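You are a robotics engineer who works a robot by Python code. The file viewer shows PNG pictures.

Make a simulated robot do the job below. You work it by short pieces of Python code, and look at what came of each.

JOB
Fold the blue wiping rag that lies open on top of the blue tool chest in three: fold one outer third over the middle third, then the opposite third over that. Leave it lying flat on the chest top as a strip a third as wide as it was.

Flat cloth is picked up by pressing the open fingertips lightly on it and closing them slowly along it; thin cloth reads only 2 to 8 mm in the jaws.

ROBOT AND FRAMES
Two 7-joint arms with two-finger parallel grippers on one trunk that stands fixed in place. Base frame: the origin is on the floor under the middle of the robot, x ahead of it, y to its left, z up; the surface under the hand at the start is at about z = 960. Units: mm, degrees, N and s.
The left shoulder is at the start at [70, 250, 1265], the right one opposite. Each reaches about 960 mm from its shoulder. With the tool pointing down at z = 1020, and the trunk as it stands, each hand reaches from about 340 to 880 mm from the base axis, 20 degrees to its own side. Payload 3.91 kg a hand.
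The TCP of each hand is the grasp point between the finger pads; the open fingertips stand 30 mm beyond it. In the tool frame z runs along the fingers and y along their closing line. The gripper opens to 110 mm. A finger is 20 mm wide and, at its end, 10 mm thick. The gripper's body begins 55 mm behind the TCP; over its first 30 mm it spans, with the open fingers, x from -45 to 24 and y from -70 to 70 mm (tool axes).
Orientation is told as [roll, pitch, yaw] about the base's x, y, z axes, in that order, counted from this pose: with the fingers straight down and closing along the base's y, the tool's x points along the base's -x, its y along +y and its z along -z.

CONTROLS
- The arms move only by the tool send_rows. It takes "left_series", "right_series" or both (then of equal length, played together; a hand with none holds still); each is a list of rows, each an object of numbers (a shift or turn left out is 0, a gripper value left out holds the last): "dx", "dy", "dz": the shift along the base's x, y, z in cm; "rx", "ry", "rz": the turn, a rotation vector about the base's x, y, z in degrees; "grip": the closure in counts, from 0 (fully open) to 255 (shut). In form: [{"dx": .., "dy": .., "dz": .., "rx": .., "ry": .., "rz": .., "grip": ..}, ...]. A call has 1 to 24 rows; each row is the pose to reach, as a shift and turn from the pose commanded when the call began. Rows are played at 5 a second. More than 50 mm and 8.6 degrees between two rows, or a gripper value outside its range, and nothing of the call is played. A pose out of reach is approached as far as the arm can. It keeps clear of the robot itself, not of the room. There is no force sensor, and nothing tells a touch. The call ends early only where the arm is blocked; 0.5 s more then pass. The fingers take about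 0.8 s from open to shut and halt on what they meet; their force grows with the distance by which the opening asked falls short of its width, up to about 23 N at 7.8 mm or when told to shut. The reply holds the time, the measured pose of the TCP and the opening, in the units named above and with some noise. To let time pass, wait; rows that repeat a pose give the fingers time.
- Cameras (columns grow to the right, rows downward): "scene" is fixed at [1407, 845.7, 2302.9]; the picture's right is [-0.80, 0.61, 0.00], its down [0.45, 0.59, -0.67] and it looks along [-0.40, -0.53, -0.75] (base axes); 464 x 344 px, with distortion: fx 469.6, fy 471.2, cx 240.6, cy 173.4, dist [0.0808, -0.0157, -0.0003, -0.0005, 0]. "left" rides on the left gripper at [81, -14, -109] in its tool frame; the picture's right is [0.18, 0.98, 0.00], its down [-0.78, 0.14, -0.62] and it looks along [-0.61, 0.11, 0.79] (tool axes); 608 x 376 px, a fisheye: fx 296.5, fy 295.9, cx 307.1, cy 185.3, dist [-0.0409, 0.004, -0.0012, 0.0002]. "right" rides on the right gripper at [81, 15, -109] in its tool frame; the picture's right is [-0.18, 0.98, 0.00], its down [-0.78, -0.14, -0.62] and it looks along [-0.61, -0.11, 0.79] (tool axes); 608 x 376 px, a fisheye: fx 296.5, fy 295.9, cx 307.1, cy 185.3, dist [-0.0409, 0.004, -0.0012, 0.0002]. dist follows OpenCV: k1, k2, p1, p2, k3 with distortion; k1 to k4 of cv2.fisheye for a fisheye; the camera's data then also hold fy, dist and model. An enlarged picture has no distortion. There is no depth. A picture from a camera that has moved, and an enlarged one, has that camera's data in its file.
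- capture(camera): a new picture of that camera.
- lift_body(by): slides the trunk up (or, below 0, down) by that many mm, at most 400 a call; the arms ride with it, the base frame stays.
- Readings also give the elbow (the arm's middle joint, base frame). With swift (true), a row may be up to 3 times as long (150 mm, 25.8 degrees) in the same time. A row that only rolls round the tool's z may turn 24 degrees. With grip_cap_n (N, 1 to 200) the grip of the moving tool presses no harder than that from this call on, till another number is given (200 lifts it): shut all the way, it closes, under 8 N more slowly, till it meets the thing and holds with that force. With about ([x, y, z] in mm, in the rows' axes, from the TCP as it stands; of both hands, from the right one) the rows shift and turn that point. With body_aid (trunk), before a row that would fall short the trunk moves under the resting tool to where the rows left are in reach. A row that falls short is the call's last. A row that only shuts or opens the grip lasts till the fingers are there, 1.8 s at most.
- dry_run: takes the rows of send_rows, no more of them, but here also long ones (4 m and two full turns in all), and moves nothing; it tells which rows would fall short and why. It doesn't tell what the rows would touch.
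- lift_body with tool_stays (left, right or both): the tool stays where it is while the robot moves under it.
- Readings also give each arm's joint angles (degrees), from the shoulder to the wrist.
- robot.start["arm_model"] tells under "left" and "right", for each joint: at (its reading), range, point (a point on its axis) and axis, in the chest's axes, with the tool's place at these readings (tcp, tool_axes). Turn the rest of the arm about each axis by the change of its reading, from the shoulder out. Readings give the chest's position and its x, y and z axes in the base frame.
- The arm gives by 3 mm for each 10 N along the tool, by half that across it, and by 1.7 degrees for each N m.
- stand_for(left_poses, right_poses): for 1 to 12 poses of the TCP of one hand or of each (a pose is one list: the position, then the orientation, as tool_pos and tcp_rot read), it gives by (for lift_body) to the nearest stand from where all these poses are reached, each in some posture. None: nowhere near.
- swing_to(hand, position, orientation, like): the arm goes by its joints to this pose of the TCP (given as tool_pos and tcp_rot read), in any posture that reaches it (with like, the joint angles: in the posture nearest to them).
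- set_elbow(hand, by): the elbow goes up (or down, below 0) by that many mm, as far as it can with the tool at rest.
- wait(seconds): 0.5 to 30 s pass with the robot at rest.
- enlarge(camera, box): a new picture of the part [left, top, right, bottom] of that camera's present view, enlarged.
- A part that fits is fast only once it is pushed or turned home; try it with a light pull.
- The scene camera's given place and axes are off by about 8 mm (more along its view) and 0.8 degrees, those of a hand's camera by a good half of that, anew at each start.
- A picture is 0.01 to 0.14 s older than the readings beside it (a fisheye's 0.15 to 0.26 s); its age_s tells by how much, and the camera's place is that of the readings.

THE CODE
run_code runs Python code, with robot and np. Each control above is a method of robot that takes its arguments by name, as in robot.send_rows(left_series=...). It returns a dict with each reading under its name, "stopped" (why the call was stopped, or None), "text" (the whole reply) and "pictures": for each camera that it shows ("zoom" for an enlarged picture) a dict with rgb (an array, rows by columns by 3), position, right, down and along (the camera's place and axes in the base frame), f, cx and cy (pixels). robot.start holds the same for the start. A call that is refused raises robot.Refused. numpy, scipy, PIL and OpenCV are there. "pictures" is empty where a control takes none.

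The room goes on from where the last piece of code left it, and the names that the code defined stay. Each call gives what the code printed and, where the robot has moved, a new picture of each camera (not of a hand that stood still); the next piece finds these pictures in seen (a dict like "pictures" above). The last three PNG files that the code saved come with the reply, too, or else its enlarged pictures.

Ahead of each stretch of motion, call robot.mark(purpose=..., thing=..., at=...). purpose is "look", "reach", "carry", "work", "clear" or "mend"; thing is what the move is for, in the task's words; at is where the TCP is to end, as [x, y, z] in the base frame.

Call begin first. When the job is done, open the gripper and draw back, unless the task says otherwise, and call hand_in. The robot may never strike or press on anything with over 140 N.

Request:
begin()

```text
The code runs in /workdir/runs/start0.
time_s: 0.0
left_tool_pos: [606.2, 88.3, 1198.9]
left_tcp_rot: [0.1, 0.1, -0.1]
left_finger_gap: 109.9
left_joint angles: [91.9, 25.4, -73.8, 90.9, -88.1, 106.9, -114.0]
left_elbow: [439.9, 403.3, 1281.2]
right_tool_pos: [564.6, -373.9, 1197.8]
right_tcp_rot: [0.1, 0.1, -0.1]
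right_finger_gap: 110.0
right_joint angles: [79.7, 57.9, -56.8, 101.2, -91.0, 114.8, -138.4]
right_elbow: [294.4, -577.8, 1234.7]
trunk travel left (down, up): [-700.0, 240.0]
chest position: [5.1, -1.9, 1265.5]
chest axes: [[1.0, -0.0002, -0.0042], [0.0002, 1.0, 0.001], [0.0042, -0.001, 1.0]]
at 0 s; pictures: scene, right, left
```

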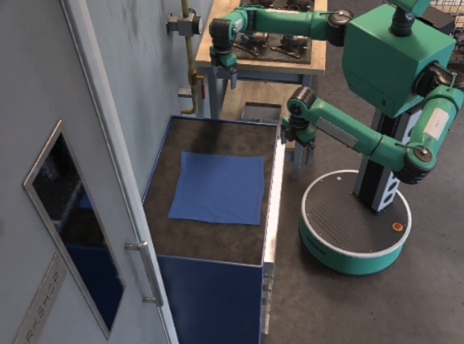

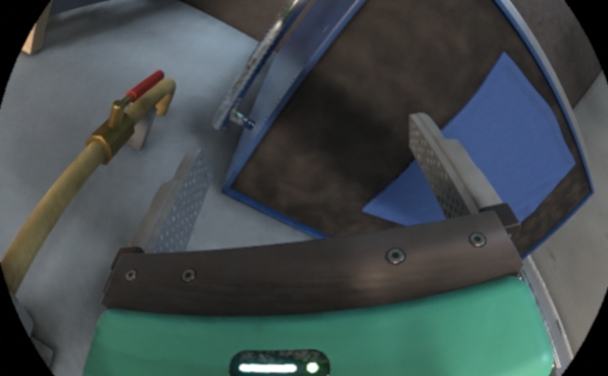

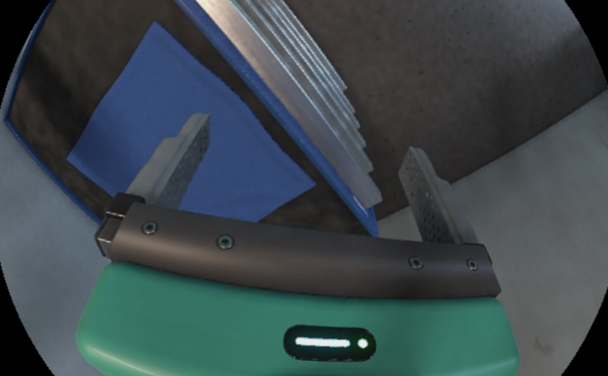

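```python
import json, cv2
from PIL import Image
s=robot.start
print(s.keys())
for k,v in s['pictures'].items():
    print(k,{kk:(vv if kk!='rgb' else vv.shape) for kk,vv in v.items()})
print(s['arm_model'])
z=robot.enlarge(camera='scene',box=[130,100,300,280])
print(z['text'])
print({kk:(vv if kk!='rgb' else vv.shape) for kk,vv in z['pictures']['zoom'].items()})
Z0=z['pictures']['zoom']
```

```text
dict_keys(['stopped', 'text', 'time_s', 'left_tool_pos', 'left_tcp_rot', 'left_finger_gap', 'left_joint angles', 'left_elbow', 'right_tool_pos', 'right_tcp_rot', 'right_finger_gap', 'right_joint angles', 'right_elbow', 'trunk travel left (down, up)', 'chest position', 'chest axes', 'pictures', 'arm_model'])
scene {'position': array([1407. ,  845.7, 2302.9]), 'right': array([-0.7957,  0.6056,  0.    ]), 'down': array([ 0.4516,  0.5933, -0.6664]), 'along': array([-0.4036, -0.5303, -0.7456]), 'f': 469.6, 'cx': 240.6, 'cy': 173.4, 'fy': 471.2, 'dist': array([ 0.0808, -0.0157, -0.0003, -0.0005,  0.    ]), 'model': 'radial', 'age_s': 0.016, 'rgb': (344, 464, 3)}
right {'position': array([ 485.1, -358.7, 1309.1]), 'right': array([1.781e-01, 9.840e-01, 9.000e-04]), 'down': array([ 0.7763, -0.141 ,  0.6143]), 'along': array([ 0.6047, -0.1087, -0.7891]), 'f': 296.5, 'cx': 307.1, 'cy': 185.3, 'fy': 295.9, 'dist': array([-0.0409,  0.004 , -0.0012,  0.0002]), 'model': 'fisheye', 'age_s': 0.24, 'rgb': (376, 608, 3)}
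left {'position': array([ 526.4,   72.9, 1308.4]), 'right': array([-0.1775,  0.9842,  0.0038]), 'down': array([0.7771, 0.1378, 0.6141]), 'along': array([ 0.6038,  0.112 , -0.7893]), 'f': 296.5, 'cx': 307.1, 'cy': 185.3, 'fy': 295.9, 'dist': array([-0.0409,  0.004 , -0.0012,  0.0002]), 'model': 'fisheye', 'age_s': 0.223, 'rgb': (376, 608, 3)}
{'left': {'at': [91.89, 25.43, -73.83, 90.89, -88.13, 106.88, -114.04], 'range': [[-66.0, 170.0], [-23.0, 147.0], [-147.0, 147.0], [2.0, 144.0], [-164.0, 164.0], [-115.0, 115.0], [-172.0, 172.0]], 'point': [[64.7, 175.6, 0.4], [64.7, 251.2, 0.4], [173.0, 302.8, 4.3], [433.8, 405.7, 19.5], [497.8, 310.5, 55.0], [595.3, 90.7, 129.0], [595.8, 90.7, 74.0]], 'axis': [[0.0, -1.0, 0.001], [-0.0371, 0.001, 0.9993], [-0.9025, -0.4294, -0.0331], [0.1551, -0.2525, -0.9551], [-0.3876, 0.8737, -0.2939], [0.9133, 0.4073, 0.0064], [-0.0074, 0.0008, 1.0]], 'slides': [False, False, False, False, False, False, False], 'tcp': [596.8, 90.5, -61.0], 'tool_axes': [[-1.0, 0.0001, -0.0074], [0.0001, 1.0, -0.0008], [0.0074, -0.0008, -1.0]]}, 'right': {'at': [79.65, 57.85, -56.8, 101.21, -90.99, 114.85, -138.44], 'range': [[-66.0, 170.0], [-23.0, 147.0], [-147.0, 147.0], [2.0, 144.0], [-164.0, 164.0], [-115.0, 115.0], [-172.0, 172.0]], 'point': [[64.7, -173.2, 0.8], [64.7, -248.8, 0.9], [127.6, -350.4, -10.3], [290.1, -578.5, -27.9], [383.6, -522.2, 22.2], [553.8, -370.8, 128.9], [554.2, -370.8, 73.9]], 'axis': [[0.0, -1.0, 0.001], [-0.1755, -0.001, -0.9845], [0.5239, -0.8468, -0.0926], [-0.3096, -0.2905, 0.9054], [0.6765, 0.6018, 0.4244], [-0.6627, 0.7488, -0.0055], [0.0071, -0.001, -1.0]], 'slides': [False, False, False, False, False, False, False], 'tcp': [555.2, -370.9, -61.1], 'tool_axes': [[-1.0, 0.0009, -0.0071], [0.0009, 1.0, -0.001], [0.0071, -0.001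, -1.0]]}}
1.95 times; it has an f, cx and cy of its own
{'position': array([1407. ,  845.7, 2302.9]), 'right': array([-0.7957,  0.6056,  0.    ]), 'down': array([ 0.4516,  0.5933, -0.6664]), 'along': array([-0.4036, -0.5303, -0.7456]), 'f': 913.8, 'cx': 281.2, 'cy': 141.9, 'age_s': 0.016, 'rgb': (348, 464, 3)}
at 0 s; pictures: 002_zoom.png
```

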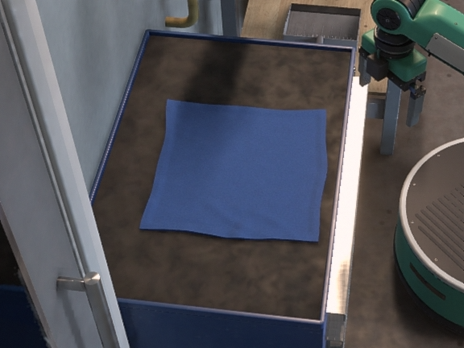

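```python
def ray(p,u,v):
    m=p.get('model')
    fx=p['f'];fy=p.get('fy',fx)
    K=np.array([[fx,0,p['cx']],[0,fy,p['cy']],[0,0,1.]])
    pt=np.array([[[u,v]]],float)
    if m=='fisheye':
        x=(u-p['cx'])/fx;y=(v-p['cy'])/fy
        td=np.hypot(x,y);k=p['dist'];t=td
        for i in range(30):
            t=td/(1+k[0]*t**2+k[1]*t**4+k[2]*t**6+k[3]*t**8)
        c=np.array([np.sin(t)*x/max(td,1e-9),np.sin(t)*y/max(td,1e-9),np.cos(t)])
    elif m=='radial':
        x,y=cv2.undistortPoints(pt,K,np.array(p['dist']))[0,0]; c=np.array([x,y,1.])
    else:
        c=np.array([(u-p['cx'])/fx,(v-p['cy'])/fy,1.])
    d=c[0]*np.array(p['right'])+c[1]*np.array(p['down'])+c[2]*np.array(p['along'])
    return np.array(p['position'],float),d/np.linalg.norm(d)
def onz(p,u,v,z):
    o,d=ray(p,u,v);return o+d*(z-o[2])/d[2]
def proj(p,X):
    X=np.atleast_2d(np.array(X,float))-np.array(p['position'])
    c=np.stack([X@np.array(p['right']),X@np.array(p['down']),X@np.array(p['along'])],1)
    m=p.get('model');fx=p['f'];fy=p.get('fy',fx)
    if m=='fisheye':
        r=np.hypot(c[:,0],c[:,1]);t=np.arctan2(r,c[:,2]);k=p['dist']
        td=t*(1+k[0]*t**2+k[1]*t**4+k[2]*t**6+k[3]*t**8)
        x=td*c[:,0]/np.maximum(r,1e-9);y=td*c[:,1]/np.maximum(r,1e-9)
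    else:
        x=c[:,0]/c[:,2];y=c[:,1]/c[:,2]
        if m=='radial':
            k=p['dist'];r2=x*x+y*y;g=1+k[0]*r2+k[1]*r2*r2+k[4]*r2**3
            x,y=x*g+2*k[2]*x*y+k[3]*(r2+2*x*x),y*g+k[2]*(r2+2*y*y)+2*k[3]*x*y
    return np.stack([fx*x+p['cx'],fy*y+p['cy']],1)
def tri(obs):
    A=np.zeros((3,3));b=np.zeros(3);rs=[ray(*o) for o in obs]
    for o,d in rs:
        M=np.eye(3)-np.outer(d,d);A+=M;b+=M@o
    X=np.linalg.solve(A,b)
    return X,[round(float(np.linalg.norm(np.cross(X-o,d))),1) for o,d in rs]
def up(p,name,sc=2,box=None):
    im=Image.fromarray(p['rgb'])
    if box: im=im.crop(box)
    im.resize((int(im.width*sc),int(im.height*sc)),Image.BICUBIC).save(name)
np.set_printoptions(precision=1,suppress=True)
P0=s['pictures']
Z1=robot.enlarge(camera='scene',box=[160,140,280,235])['pictures']['zoom']
up(Z1,'a.png',2)
up(P0['left'],'b.png',2)
up(P0['right'],'c.png',2)
for uv in [(168,100),(326,110),(318,241),(140,228)]:
    print(onz(Z0,*uv,960))
for uv in [(148,31),(354,47),(324,322),(120,300),(92,200)]:
    print('chest',onz(Z0,*uv,965))
```

```text
[ 795.2 -342.2  960. ]
[ 554.8 -123.5  960. ]
[772.1 120.7 960. ]
[1011.5  -97.8  960. ]
chest [ 717.8 -544.2  965. ]
chest [ 390.5 -229.7  965. ]
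chest [870.2 258.3 965. ]
chest [1119.3   15.1  965. ]
chest [1050.2 -203.5  965. ]
at 0 s; pictures: a.png, b.png, c.png
```

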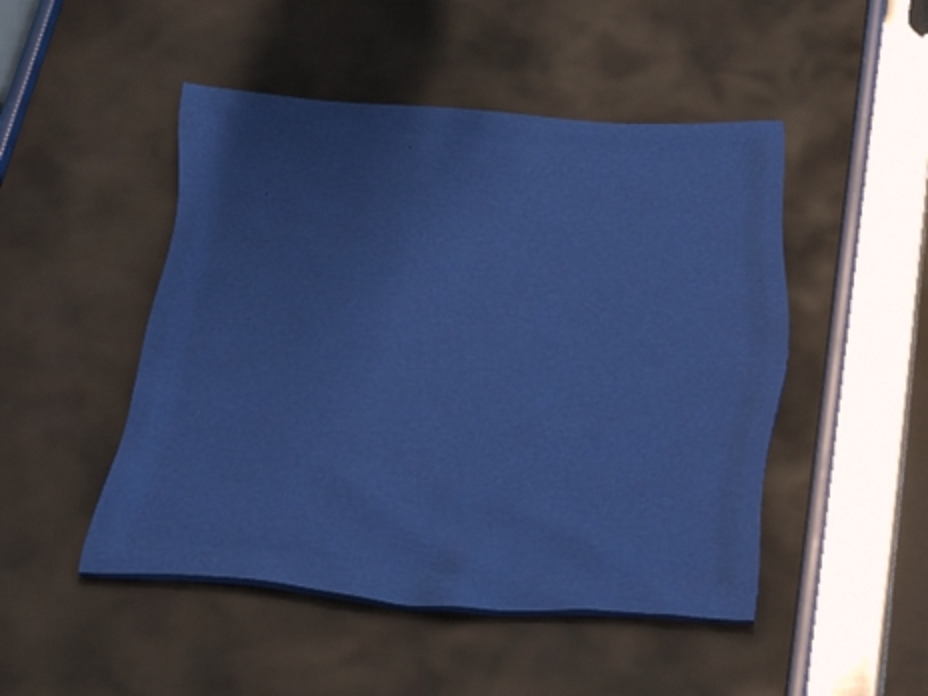

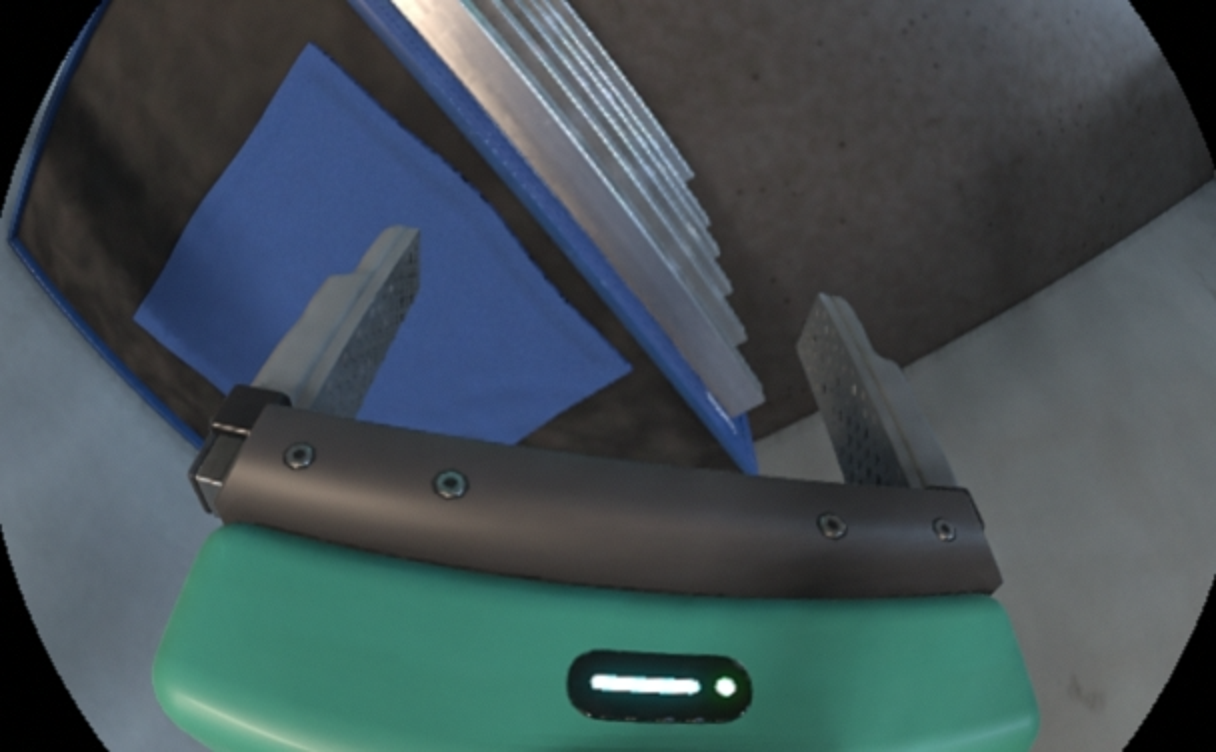

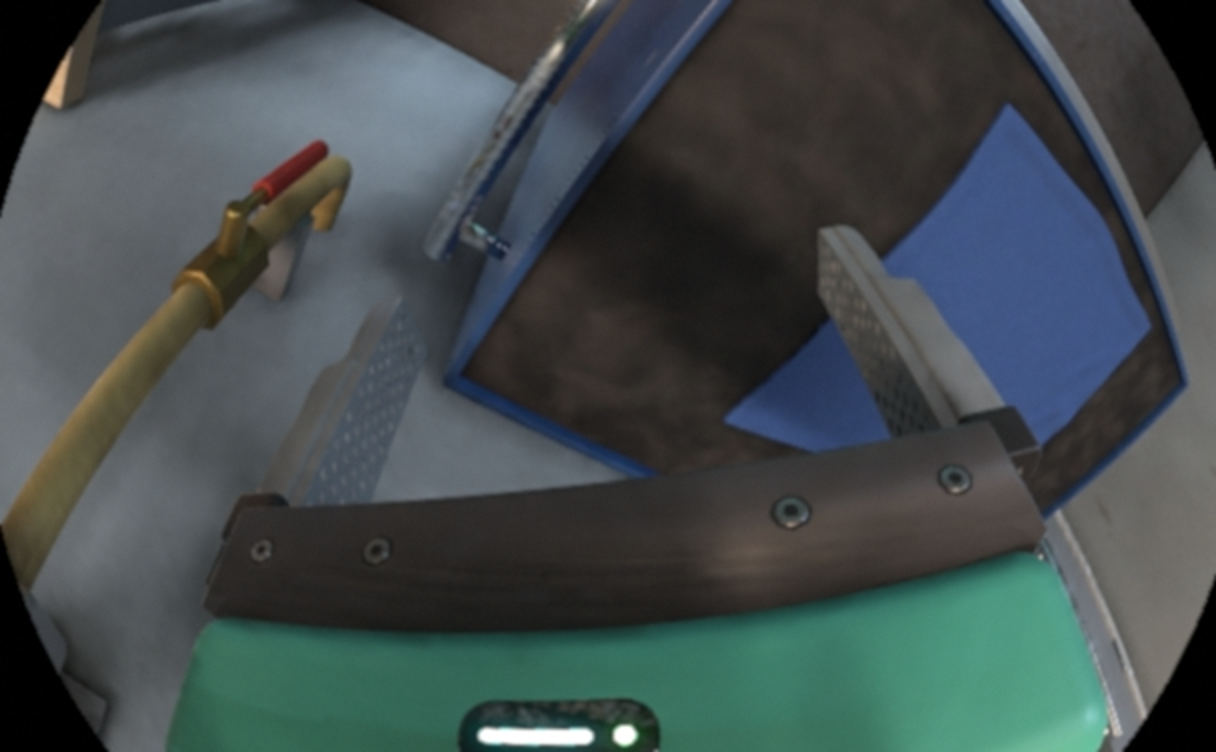

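```python
def h(u,v,sc=2): return ((u+.5)/sc-.5,(v+.5)/sc-.5)
L=P0['left'];R=P0['right']
cs={'A':[(Z1,*h(783,121)),(L,*h(310,43)),(R,*h(1008,103))],
'B':[(Z1,*h(184,83)),(L,*h(134,318)),(R,*h(724,419))],
'D':[(Z1,*h(755,620)),(L,*h(632,369)),(R,*h(1150,326))],
'chestB':[(Z0,148,31),(L,*h(10,238)),(R,*h(450,380))],
'chestD':[(Z0,324,322),(L,*h(755,474)),(R,*h(1185,382))]}
for k,o in cs.items():
    print(k,tri(o),tri(o[1:]),tri(o[:2]),tri([o[0],o[2]]))
    for z in (960,):
        print('   ',[onz(*q,z) for q in o])
print(onz(Z1,*h(80,572),960))
print(robot.capture(camera='scene')['pictures']['scene']['rgb'].shape)
up(robot.enlarge(camera='scene',box=[100,0,340,180])['pictures']['zoom'],'a.png',2)
up(robot.enlarge(camera='scene',box=[0,0,464,344])['pictures']['zoom'],'b.png',2)
```

```text
A (array([ 568.8, -108.5,  974.3]), [6.6, 7.3, 2.9]) (array([ 571.6, -105.4,  965.2]), [0.7, 0.7]) (array([ 571. , -100.5,  986.3]), [5.4, 5.4]) (array([ 566.5, -113.7,  977.7]), [1.5, 1.5])
    [array([ 553.9, -126. ,  960. ]), array([ 573. , -108.3,  960. ]), array([ 572.1, -101.6,  960. ])]
B (array([ 804.8, -327.4,  970.1]), [7.4, 9.2, 2.7]) (array([ 813.4, -328.4,  959.4]), [3.0, 3.0]) (array([ 803.7, -325. ,  970.9]), [8.2, 8.2]) (array([ 802.2, -330.4,  976.2]), [0.7, 0.7])
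    [array([ 795. , -345.5,  960. ]), array([ 809.1, -325.2,  960. ]), array([ 816.9, -328.5,  960. ])]
D (array([779.7, 129.7, 973.6]), [1.7, 2.8, 2.7]) (array([783.8, 133.1, 968.7]), [1.3, 1.3]) (array([778.4, 130.6, 975.1]), [1.6, 1.6]) (array([779.8, 127.6, 973.9]), [1.5, 1.5])
    [array([771.9, 120.9, 960. ]), array([788.7, 134.6, 960. ]), array([793.2, 146.7, 960. ])]
chestB (array([ 727.6, -527.3,  970.1]), [9.0, 10.5, 3.0]) (array([ 736.6, -534.8,  956.1]), [3.7, 3.7]) (array([ 726.4, -528.1,  968. ]), [9.7, 9.7]) (array([ 725.4, -526.3,  979.8]), [1.9, 1.9])
    [array([ 715.2, -549.4,  960. ]), array([ 730.2, -524. ,  960. ]), array([ 738.4, -534.4,  960. ])]
chestD (array([875.6, 260.4, 973. ]), [2.6, 2.0, 4.0]) (array([878.8, 261.6, 970.9]), [2.7, 2.7]) (array([873.3, 260.7, 971.9]), [0.7, 0.7]) (array([876.6, 260.8, 974.3]), [3.1, 3.1])
    [array([868.2, 256.1, 960. ]), array([886.1, 266.9, 960. ]), array([895.7, 284.9, 960. ])]
[1012.2  -97.5  960. ]
(344, 464, 3)
at 0 s; pictures: a.png, b.png
```

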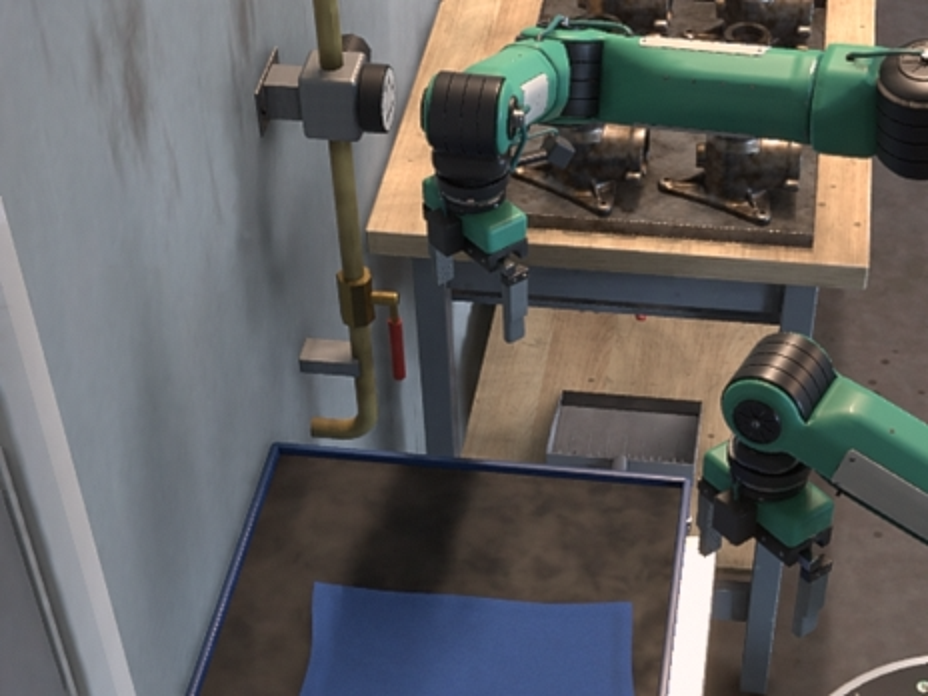

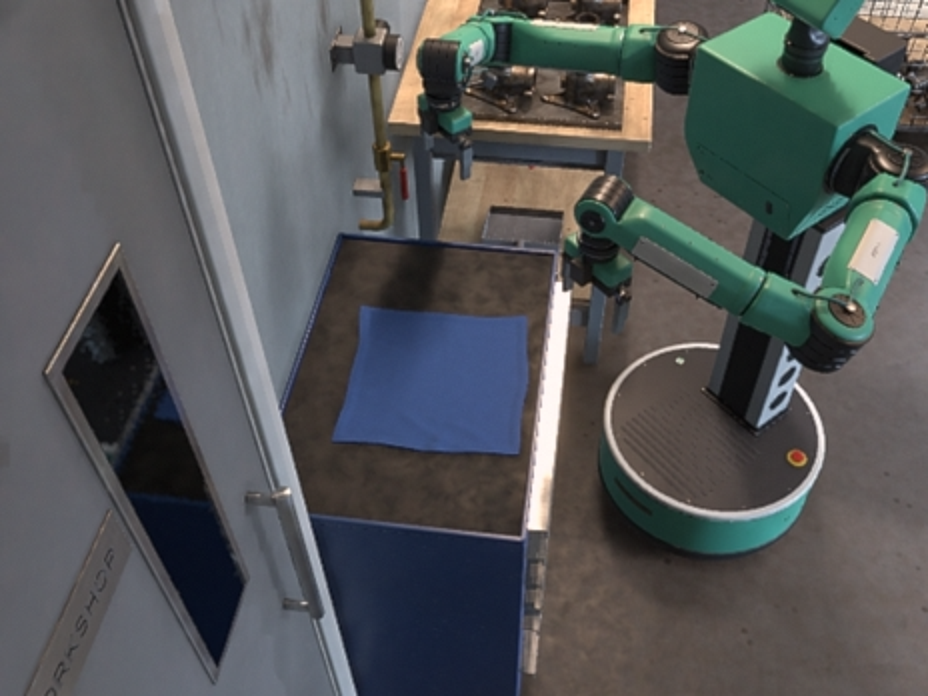

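```python
from scipy.spatial.transform import Rotation as Rot, Slerp
zl=robot.enlarge(camera='left',box=[110,90,250,230])['pictures']['zoom']; up(zl,'a.png',1.5)
zs=robot.enlarge(camera='scene',box=[270,80,350,175])['pictures']['zoom']; up(zs,'b.png',2)
zs2=robot.enlarge(camera='scene',box=[190,10,270,100])['pictures']['zoom']; up(zs2,'c.png',2)
S=P0['scene']
print('valve',tri([(S,192,79),(R,*h(222,275))]))
print('lever end',tri([(S,202,98),(R,*h(322,150))]))
U=np.array([.664,.748,0]);U/=np.linalg.norm(U);V=np.array([U[1],-U[0],0]);Zv=np.array([0,0,1.])
def W(u,v,z): return u*U+v*V+z*Zv
def uv(p): return np.array([p@U,p@V,p[2]])
R0=np.diag([-1.,1,-1])
YAW=np.degrees(np.arctan2(U[1],U[0]))
def ori(lean,dyaw=0):
    # lean>0: the hand stands on the +u side of its fingertips
    return Rot.from_euler('z',YAW+dyaw,degrees=True)*Rot.from_euler('y',lean,degrees=True)
def tcp(tip,r): return np.array(tip)-30*r.apply([0,0,-1.])
def pose(u,v,z,lean,dyaw=0):
    r=ori(lean,dyaw); return tcp(W(u,v,z),r),r
def pl(p): return [float(x) for x in p[0]]+[float(x) for x in p[1].as_euler('xyz',degrees=True)]
for n,p in dict(A=[572,-106,965],B=[811,-327,965],D=[784,133,965],cB=[733,-530,965],cD=[878,261,965]).items(): print(n,uv(np.array(p)))
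cmd={'left':(np.array(s['left_tool_pos']),Rot.identity()),'right':(np.array(s['right_tool_pos']),Rot.identity())}
def row(hand,p,g=None):
    d=(p[0]-cmd[hand][0])/10; rv=(p[1]*cmd[hand][1].inv()).as_rotvec(degrees=True)
    r=dict(dx=float(d[0]),dy=float(d[1]),dz=float(d[2]),rx=float(rv[0]),ry=float(rv[1]),rz=float(rv[2]))
    if g is not None: r['grip']=float(g)
    return r
seq=[(305,1040,-25),(305,965,-25),(130,990,-25),(230,1060,-5),(330,975,15),(330,1040,0),(430,1000,-15),(430,965,-15),(330,1060,-25),(230,975,-40)]
r=robot.dry_run(left_series=[row('left',pose(u,545,z,l)) for u,z,l in seq],right_series=[row('right',pose(u,765,z,l)) for u,z,l in seq])
print(r['text'])
```

```text
valve (array([ 569.7, -600.8, 1057. ]), [0.4, 0.4])
lever end (array([ 541.3, -569.9,  955.5]), [4.9, 4.9])
A [300.5 498.1 965. ]
B [293.8 823.6 965. ]
D [619.9 498.  965. ]
cB [ 90.3 900.  965. ]
cD [778.1 483.3 965. ]
left hand would fall short: row 3 (row 3: joint 2 at its end (1 is at the shoulder); short by 51.0 mm and 0.0 degrees; the last pose is in reach with the trunk moved by -50.0 mm; with body_aid the robot looks for a place from which the rows are in reach)
right hand would fall short: row 1, 2, 3, 4, 5, 6, 7, 8, 9, 10 (row 1: joint 7 at its end (1 is at the shoulder); short by 104.0 mm and 22.0 degrees; another posture of the arm reaches the last pose; with body_aid the robot looks for a place from which the rows are in reach)
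at 0 s; pictures: scene, a.png, b.png, c.png
```

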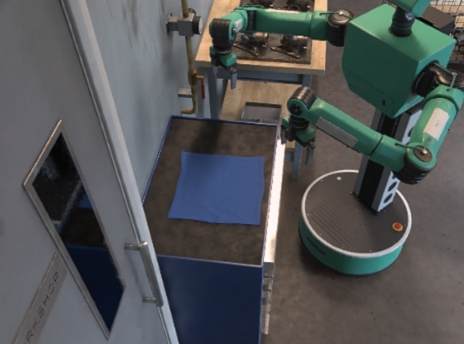

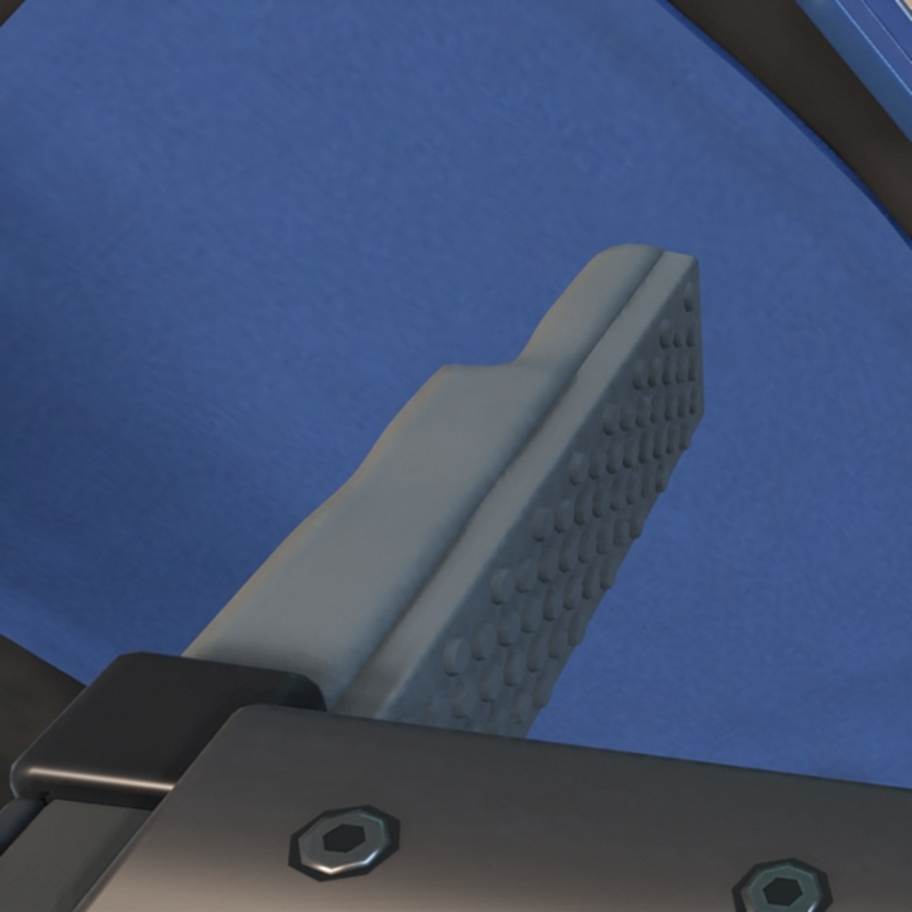

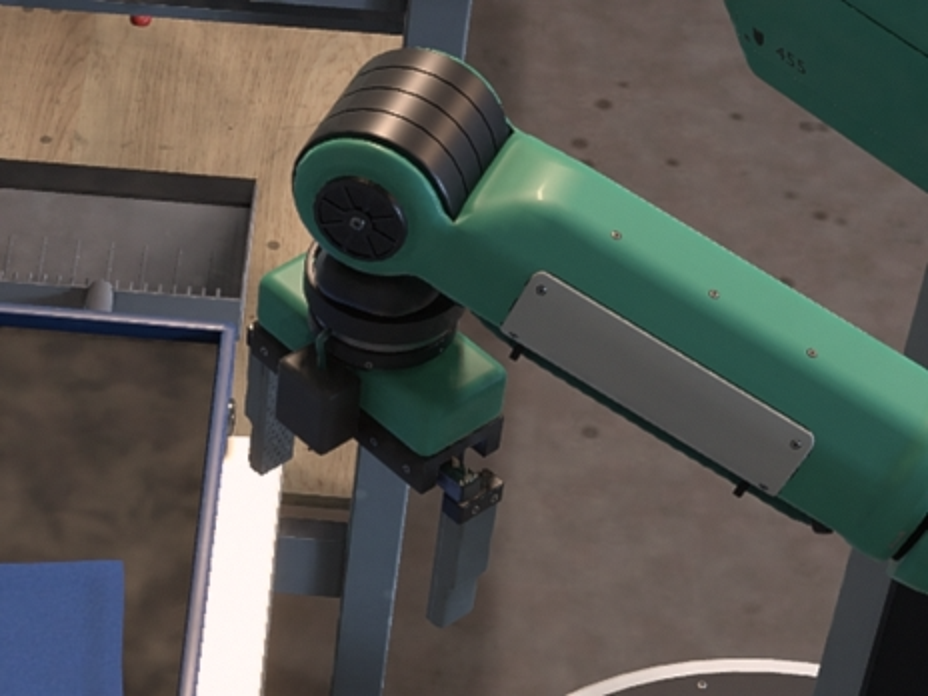

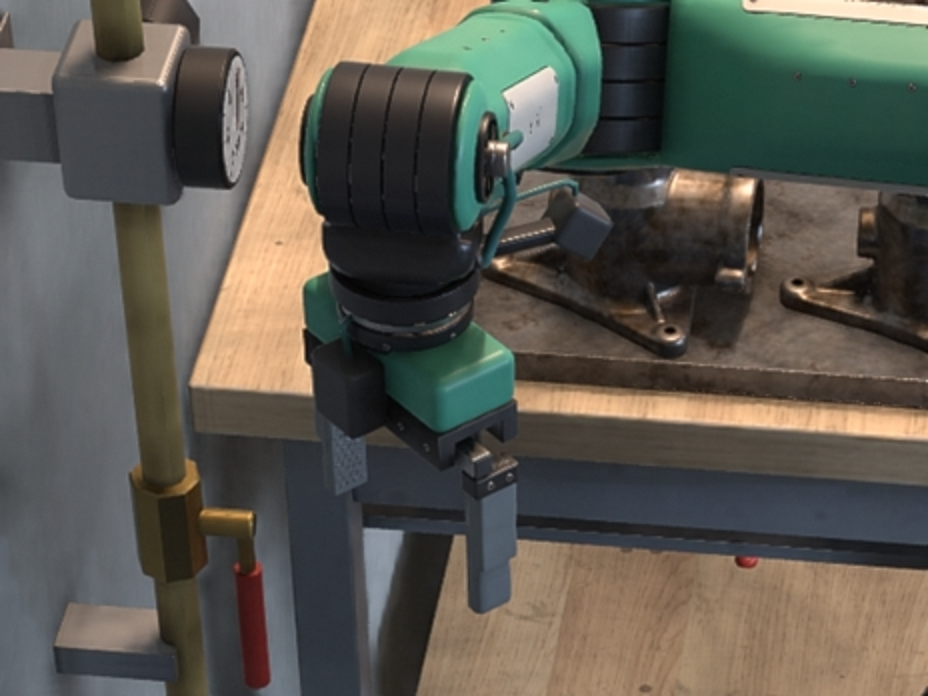

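```python
za=robot.enlarge(camera='left',box=[60,10,230,180])['pictures']['zoom']; up(za,'a.png',1.6)
zb=robot.enlarge(camera='left',box=[190,60,330,230])['pictures']['zoom']; up(zb,'b.png',1.6)
zc=robot.enlarge(camera='scene',box=[165,175,265,235])['pictures']['zoom']
im=zc['rgb'].astype(float); im=np.clip((im-30)*2.2,0,255).astype(np.uint8); Image.fromarray(im).resize((im.shape[1]*2,im.shape[0]*2),Image.BICUBIC).save('c.png')
AM=s['arm_model']; CH=np.array(s['chest position']); CA=np.array(s['chest axes']).T
def fk(hand,q,lift=0):
    m=AM[hand]; Rm=np.eye(3); t=np.zeros(3); pts=[]
    for i in range(7):
        p=np.array(m['point'][i]);a=np.array(m['axis'][i]);a=a/np.linalg.norm(a)
        pts.append(Rm@p+t)
        Ri=Rot.from_rotvec(a*np.radians(q[i]-m['at'][i])).as_matrix()
        t=Rm@(p-Ri@p)+t; Rm=Rm@Ri
    P=Rm@np.array(m['tcp'])+t; T=Rm@np.array(m['tool_axes']).T
    o=CH+[0,0,lift]
    return CA@P+o, CA@T, [CA@p+o for p in pts]
for hd in AM:
    print(fk(hd,AM[hd]['at'])[:2])
from scipy.optimize import least_squares
def ik(hand,p,q0,lift=0,w=0.02):
    rg=np.array(AM[hand]['range']); Rt=p[1].as_matrix()@R0
    def f(q):
        P,T,_=fk(hand,q,lift)
        return np.r_[P-p[0],Rot.from_matrix(T@Rt.T).as_rotvec(degrees=True)*3,w*(q-q0)]
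    r=least_squares(f,np.clip(q0,rg[:,0]+3.1,rg[:,1]-3.1),bounds=(rg[:,0]+3,rg[:,1]-3))
    return r.x,np.linalg.norm(r.fun[:3]),np.linalg.norm(r.fun[3:6])/3
for hd,v,dy in (('left',545,0),('right',765,-180),('right',765,0)):
    q=np.array(AM[hd]['at'],float)
    if dy: q[6]+=90
    print(hd,dy)
    for u,z,l in [(305,1040,-25),(305,965,-25),(160,990,-10),(260,1060,-5),(360,975,10),(360,1040,0),(460,1000,-25),(460,965,-25),(360,1060,-25),(260,975,-40)]:
        p=pose(u,v,z,l if not dy else -l,dy); q,e,er=ik(hd,p,q)
        print((u,z,l),q,round(e,1),round(er,1),'elbow',fk(hd,q)[2][3])
```

```text
(array([ 601.7,   88.5, 1202.1]), array([[-1.,  0.,  0.],
       [ 0.,  1.,  0.],
       [-0.,  0., -1.]]))
(array([ 560. , -372.8, 1201.7]), array([[-1.,  0.,  0.],
       [ 0.,  1., -0.],
       [-0., -0., -1.]]))
left 0
(305, 1040, -25) [  86.   -10.5  -88.9   68.6 -114.6  105.2  -55.3] 0.0 0.0 elbow [ 458.6  156.3 1239.1]
(305, 965, -25) [  80.4  -11.   -93.3   66.5 -118.3   99.8  -54.3] 0.0 0.0 elbow [ 453.1  153.2 1199.7]
(160, 990, -10) [  78.   -19.8  -85.2   65.3 -111.5  100.   -48.2] 0.0 0.0 elbow [ 431.9   95.2 1190.5]
(260, 1060, -5) [  82.7   -8.9  -77.7   68.8 -106.   102.6  -56.5] 0.0 0.0 elbow [ 459.5  167.9 1220.4]
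(360, 975, 10) [  74.     0.8  -73.7   61.4 -102.1   93.1  -73.7] 0.0 0.0 elbow [ 456.3  235.9 1161.2]
(360, 1040, 0) [  80.7   -0.5  -75.5   65.2 -104.7   99.1  -68.2] 0.0 0.0 elbow [ 465.3  226.2 1206.3]
(460, 1000, -25) [  82.8    0.7  -88.9   63.8 -120.2   96.9  -69.3] 0.0 0.0 elbow [ 467.1  233.9 1216.3]
(460, 965, -25) [  80.3    0.2  -90.4   62.5 -121.7   94.3  -68.8] 0.0 0.0 elbow [ 464.3  230.9 1198.3]
(360, 1060, -25) [  86.4   -5.9  -85.8   68.5 -116.8  105.9  -61. ] 0.0 0.0 elbow [ 465.1  188.2 1242.3]
(260, 975, -40) [  75.6  -20.   -92.5   63.1 -134.2  112.   -52.9] 0.9 0.4 elbow [ 427.2   93.6 1173.3]
right -180
(305, 1040, -25) [  69.    38.1  -55.5   70.8 -103.2   80.6  -23.2] 0.0 0.0 elbow [ 377.1 -484.5 1160. ]
(305, 965, -25) [  63.5   37.4  -56.6   68.7 -104.9   74.1  -25.7] 0.0 0.0 elbow [ 368.  -480.2 1129.1]
(160, 990, -10) [  64.3   51.4  -58.6   81.6 -103.3   88.8  -23.5] 0.0 0.0 elbow [ 311.2 -552.5 1161.2]
(260, 1060, -5) [  76.9   35.5  -62.3   66.3 -106.3   98.9  -22.1] 0.0 0.0 elbow [ 398.9 -468.8 1198.9]
(360, 975, 10) [  83.2    0.7  -72.     8.3 -115.3   93.3  -41.2] 0.3 0.1 elbow [ 467.8 -236.9 1224.9]
(360, 1040, 0) [  82.4   15.8  -66.5   37.8 -111.5   97.   -29.2] 0.0 0.0 elbow [ 457.2 -341.8 1222.3]
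(460, 1000, -25) [  76.6   12.4  -58.4   33.3 -107.5   72.8  -33.9] 0.0 0.0 elbow [ 455.7 -319.7 1184.6]
(460, 965, -25) [  74.6   11.3  -58.5   30.7 -107.6   70.   -35.9] 0.0 0.0 elbow [ 453.8 -312.4 1170.9]
(360, 1060, -25) [  73.5   30.2  -56.2   61.6 -105.    81.5  -24. ] 0.0 0.0 elbow [ 412.3 -437.5 1176. ]
(260, 975, -40) [ 52.5  47.5 -47.6  79.7 -97.   62.  -30.9] 0.0 0.0 elbow [ 301.1 -535.5 1105.5]
right 0
(305, 1040, -25) [ 108.8   40.9 -126.1   85.9  -90.1   39.7 -169. ] 18.0 18.3 elbow [ 369.8 -500.1 1355.7]
(305, 965, -25) [ 105.9   36.8 -134.9   83.2  -90.    29.  -169. ] 16.2 16.8 elbow [ 389.7 -479.  1342.2]
(160, 990, -10) [ 118.3   46.4 -144.    96.1  -91.7   43.9 -169. ] 19.5 19.8 elbow [ 327.8 -532.1 1386.5]
(260, 1060, -5) [ 106.6   40.  -116.4   83.1  -90.    67.4 -169. ] 24.2 21.9 elbow [ 376.9 -494.1 1348.1]
(360, 975, 10) [  95.9   20.2 -117.2   60.4  -90.    71.4 -169. ] 34.4 26.4 elbow [ 450.2 -372.  1296. ]
(360, 1040, 0) [ 100.    25.9 -112.3   66.6  -90.    69.9 -169. ] 29.9 24.4 elbow [ 433.3 -408.6 1322.4]
(460, 1000, -25) [  96.3   21.9 -117.8   62.   -90.    39.2 -169. ] 23.7 20.7 elbow [ 446.2 -383.4 1297.9]
(460, 965, -25) [  94.3   20.7 -120.5   60.5  -90.    35.7 -169. ] 23.6 20.4 elbow [ 449.7 -375.8 1284.3]
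(360, 1060, -25) [ 104.6   35.8 -117.8   78.8  -90.    44.8 -169. ] 19.6 19.1 elbow [ 396.  -470.3 1341. ]
(260, 975, -40) [ 110.7   45.1 -144.    91.   -94.     8.6 -169. ] 13.1 14.2 elbow [ 347.5 -525.6 1353.3]
at 0 s; pictures: a.png, b.png, c.png
```

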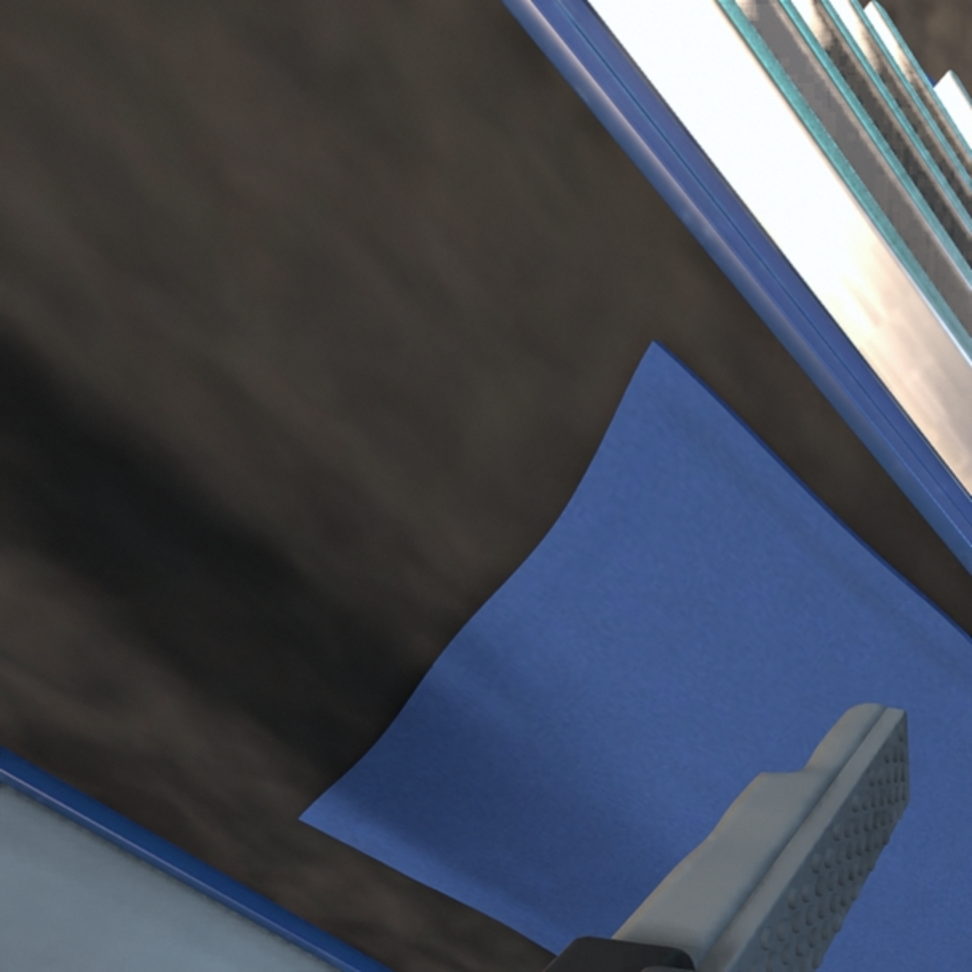

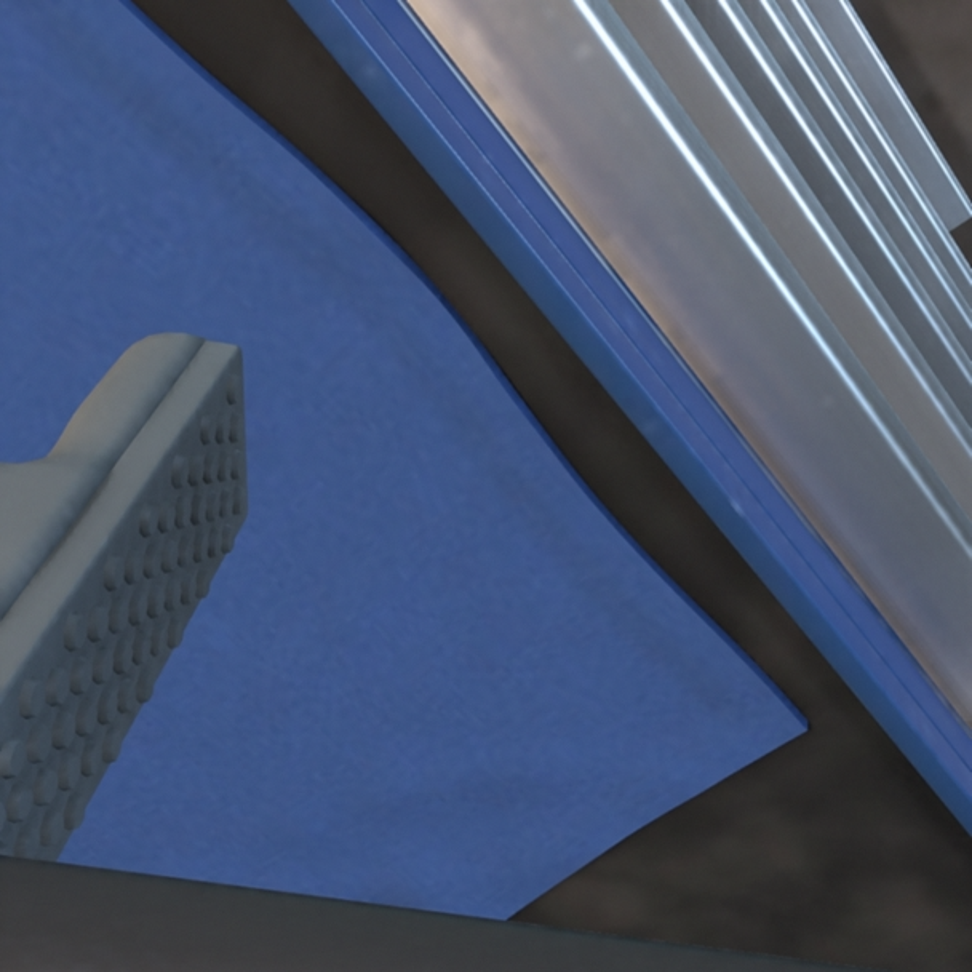

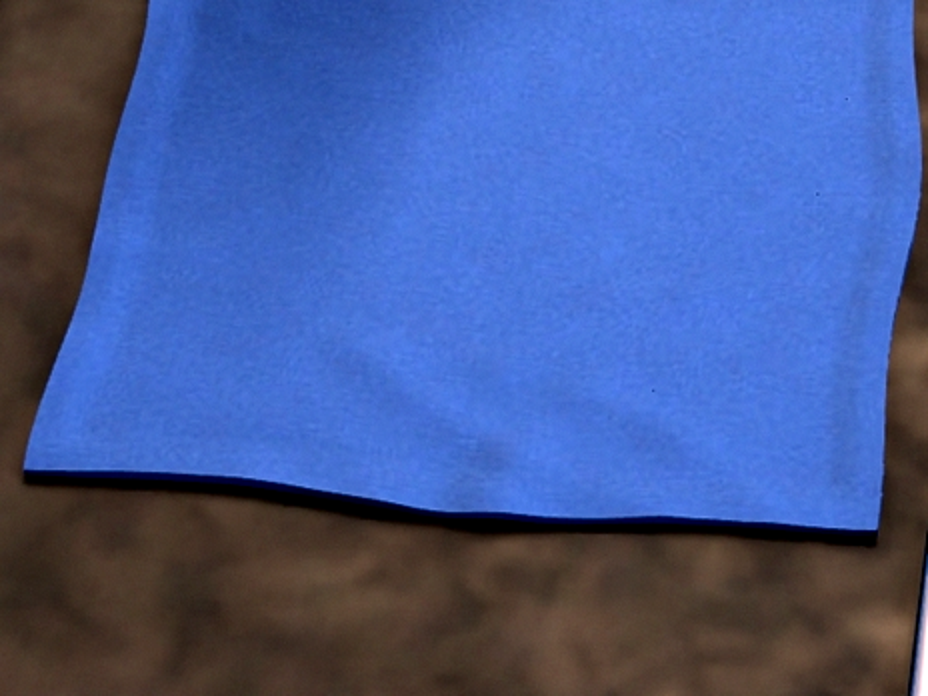

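```python
def topview(p,z,u0=80,u1=680,v0=440,v1=900,res=0.5):
    us=np.arange(u0,u1,res);vs=np.arange(v1,v0,-res)   # columns: u falling to the right; rows: v falling downward
    us=us[::-1]
    uu,vv=np.meshgrid(us,vs)
    X=uu[...,None]*U+vv[...,None]*V+z*Zv
    px=proj(p,X.reshape(-1,3)).reshape(uu.shape+(2,)).astype(np.float32)
    im=cv2.remap(p['rgb'],px[...,0],px[...,1],cv2.INTER_CUBIC)
    return im,us,vs
def savetop(p,z,name,gain=1.5,step=50,**k):
    im,us,vs=topview(p,z,**k); im=np.clip(im.astype(float)*gain,0,255).astype(np.uint8).copy()
    for u in range(0,1000,step):
        if us.min()<=u<=us.max():
            c=int(np.argmin(abs(us-u))); cv2.putText(im,str(u),(c-15,14),0,.45,(255,255,0),1)
            for v in range(0,1000,step):
                if vs.min()<=v<=vs.max():
                    r=int(np.argmin(abs(vs-v))); cv2.drawMarker(im,(c,r),(255,255,0),cv2.MARKER_CROSS,7,1)
    for v in range(0,1000,step):
        if vs.min()<=v<=vs.max():
            r=int(np.argmin(abs(vs-v))); cv2.putText(im,str(v),(2,r+4),0,.45,(255,255,0),1)
    Image.fromarray(im).save(name)
savetop(Z1,966,'a.png',u0=230,u1=680,v0=440,v1=880)
savetop(za,966,'b.png',u0=230,u1=680,v0=440,v1=880)
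# edge trace of the near edge
im,us,vs=topview(zb,966,u0=380,u1=625,v0=475,v1=520,res=0.1)
b=im[...,2].astype(float)-im[...,0]
b=cv2.GaussianBlur(b,(0,0),3)
ed=[]
for c in range(len(us)):
    col=b[:,c]; i=np.argmax(col<22); ed.append(vs[i-1]-0.1*(col[i-1]-22)/(col[i-1]-col[i]+1e-9))
ed=np.array(ed)
from scipy.ndimage import gaussian_filter1d as gf
d1=gf(ed,15,order=1)/0.1
img=np.full((600,1225,3),255,np.uint8)
for c in range(0,len(us),2):
    img[int(np.clip(150-(ed[c]-np.median(ed))*12,0,599)),c//2]=0
    img[int(np.clip(430-d1[c]*800,0,599)),c//2]=(255,0,0)
Image.fromarray(img).save('c.png')
```

```text
at 0 s; pictures: a.png, b.png, c.png
```

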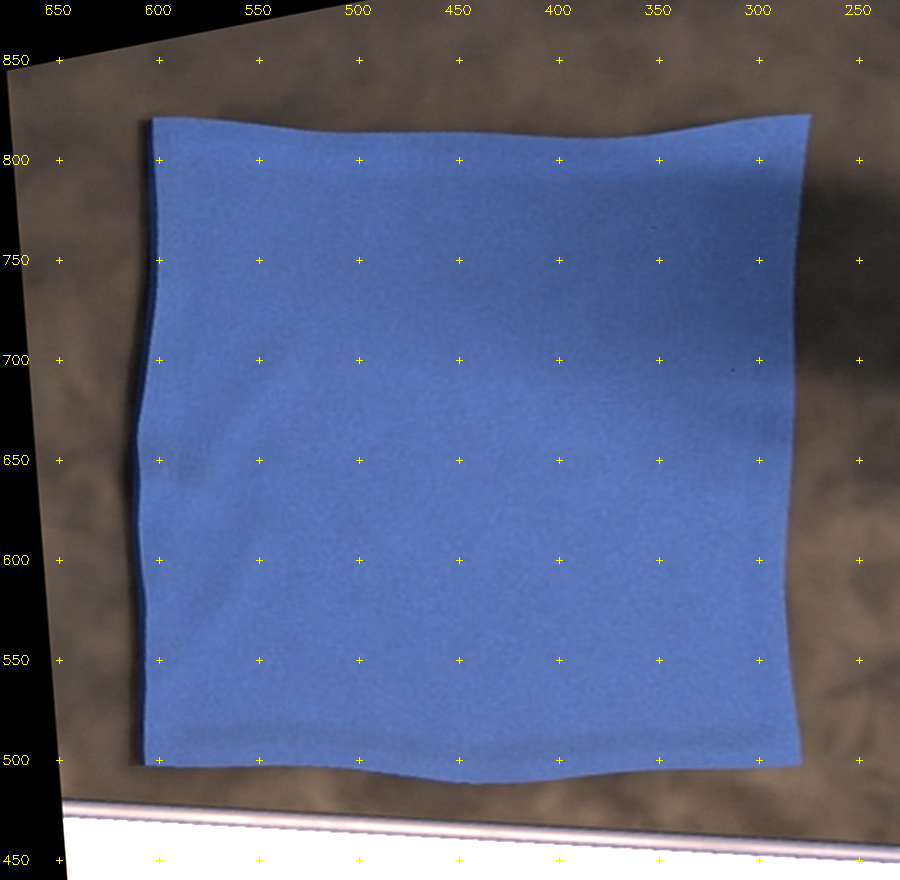

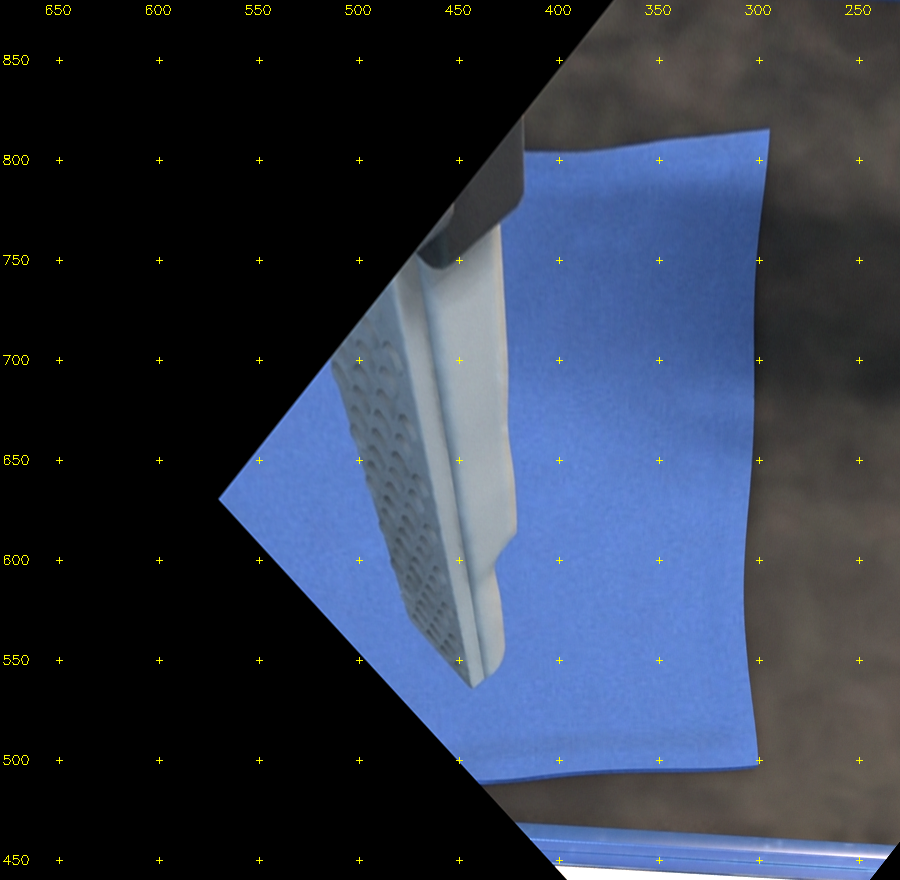

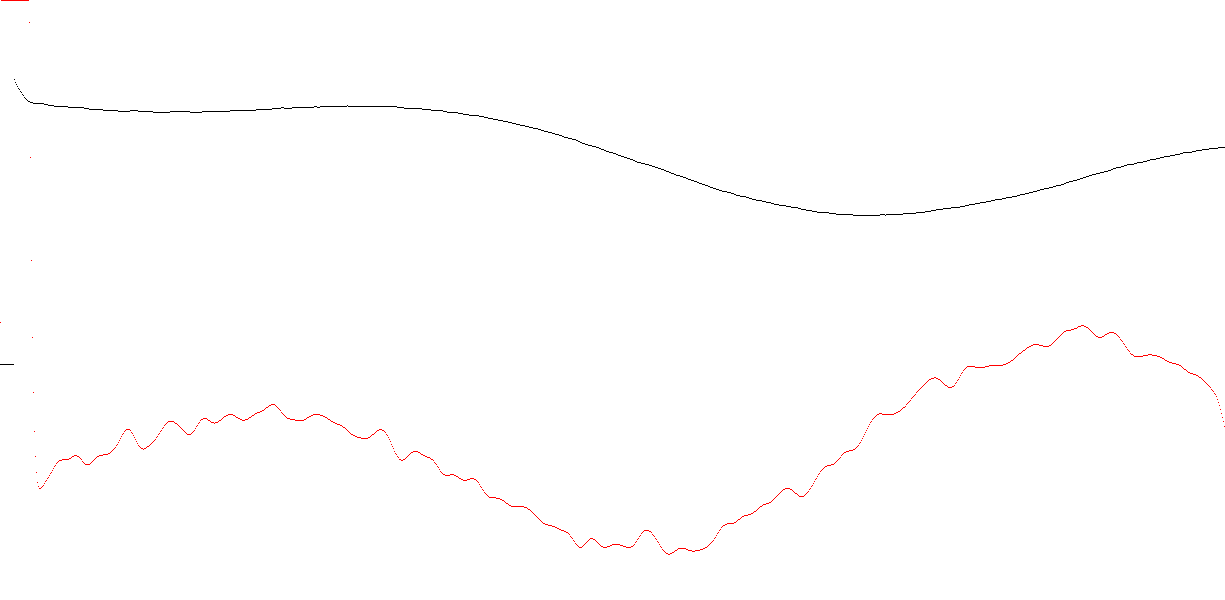

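```python
def at_u(p,px,py,u):
    o,d=ray(p,px,py); t=(u-o@U)/(d@U); return uv(o+t*d)
print('gauge face',at_u(zs2,*h(235,118),-71),'box',at_u(zs2,*h(120,110),-50),'pipe',at_u(zs2,*h(160,400),-71),'lever',at_u(zs2,*h(252,600),-71))
for z in (850,900,950): print('bench',z,uv(onz(S,197,60,z)),uv(onz(S,324,68,z)))
def hp(hand,u,v,z,lean):
    return pose(u,v,z,lean) if hand=='left' else pose(u,v,z,-lean,-180)
seq=[(305,1040,-30),(305,965,-30),(165,985,-10),(260,1060,0),(350,980,8),(350,1040,0),(455,1000,-18),(455,965,-18),(360,1060,-25),(265,980,-38)]
mid=(tcp(W(200,740,1100),Rot.identity()),Rot.from_euler('z',-66,degrees=True))
r=robot.dry_run(left_series=[row('left',hp('left',305,542,1100,-15))]+[row('left',hp('left',u,565,z,l)) for u,z,l in seq],right_series=[row('right',mid)]+[row('right',hp('right',u,750,z,l)) for u,z,l in seq])
print(r['text'])
```

```text
gauge face [ -71.   770.6 1313. ] box [ -50.   823.8 1327.5] pipe [ -71.   821.5 1143.7] lever [ -71.   780.  1013.3]
bench 850 [-504.6  876.7  850. ] [-483.5  215.3  850. ]
bench 900 [-433.3  863.5  900. ] [-413.   224.7  900. ]
bench 950 [-362.1  850.2  950. ] [-342.4  234.2  950. ]
every row is in reach
at 0 s; pictures: scene
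```

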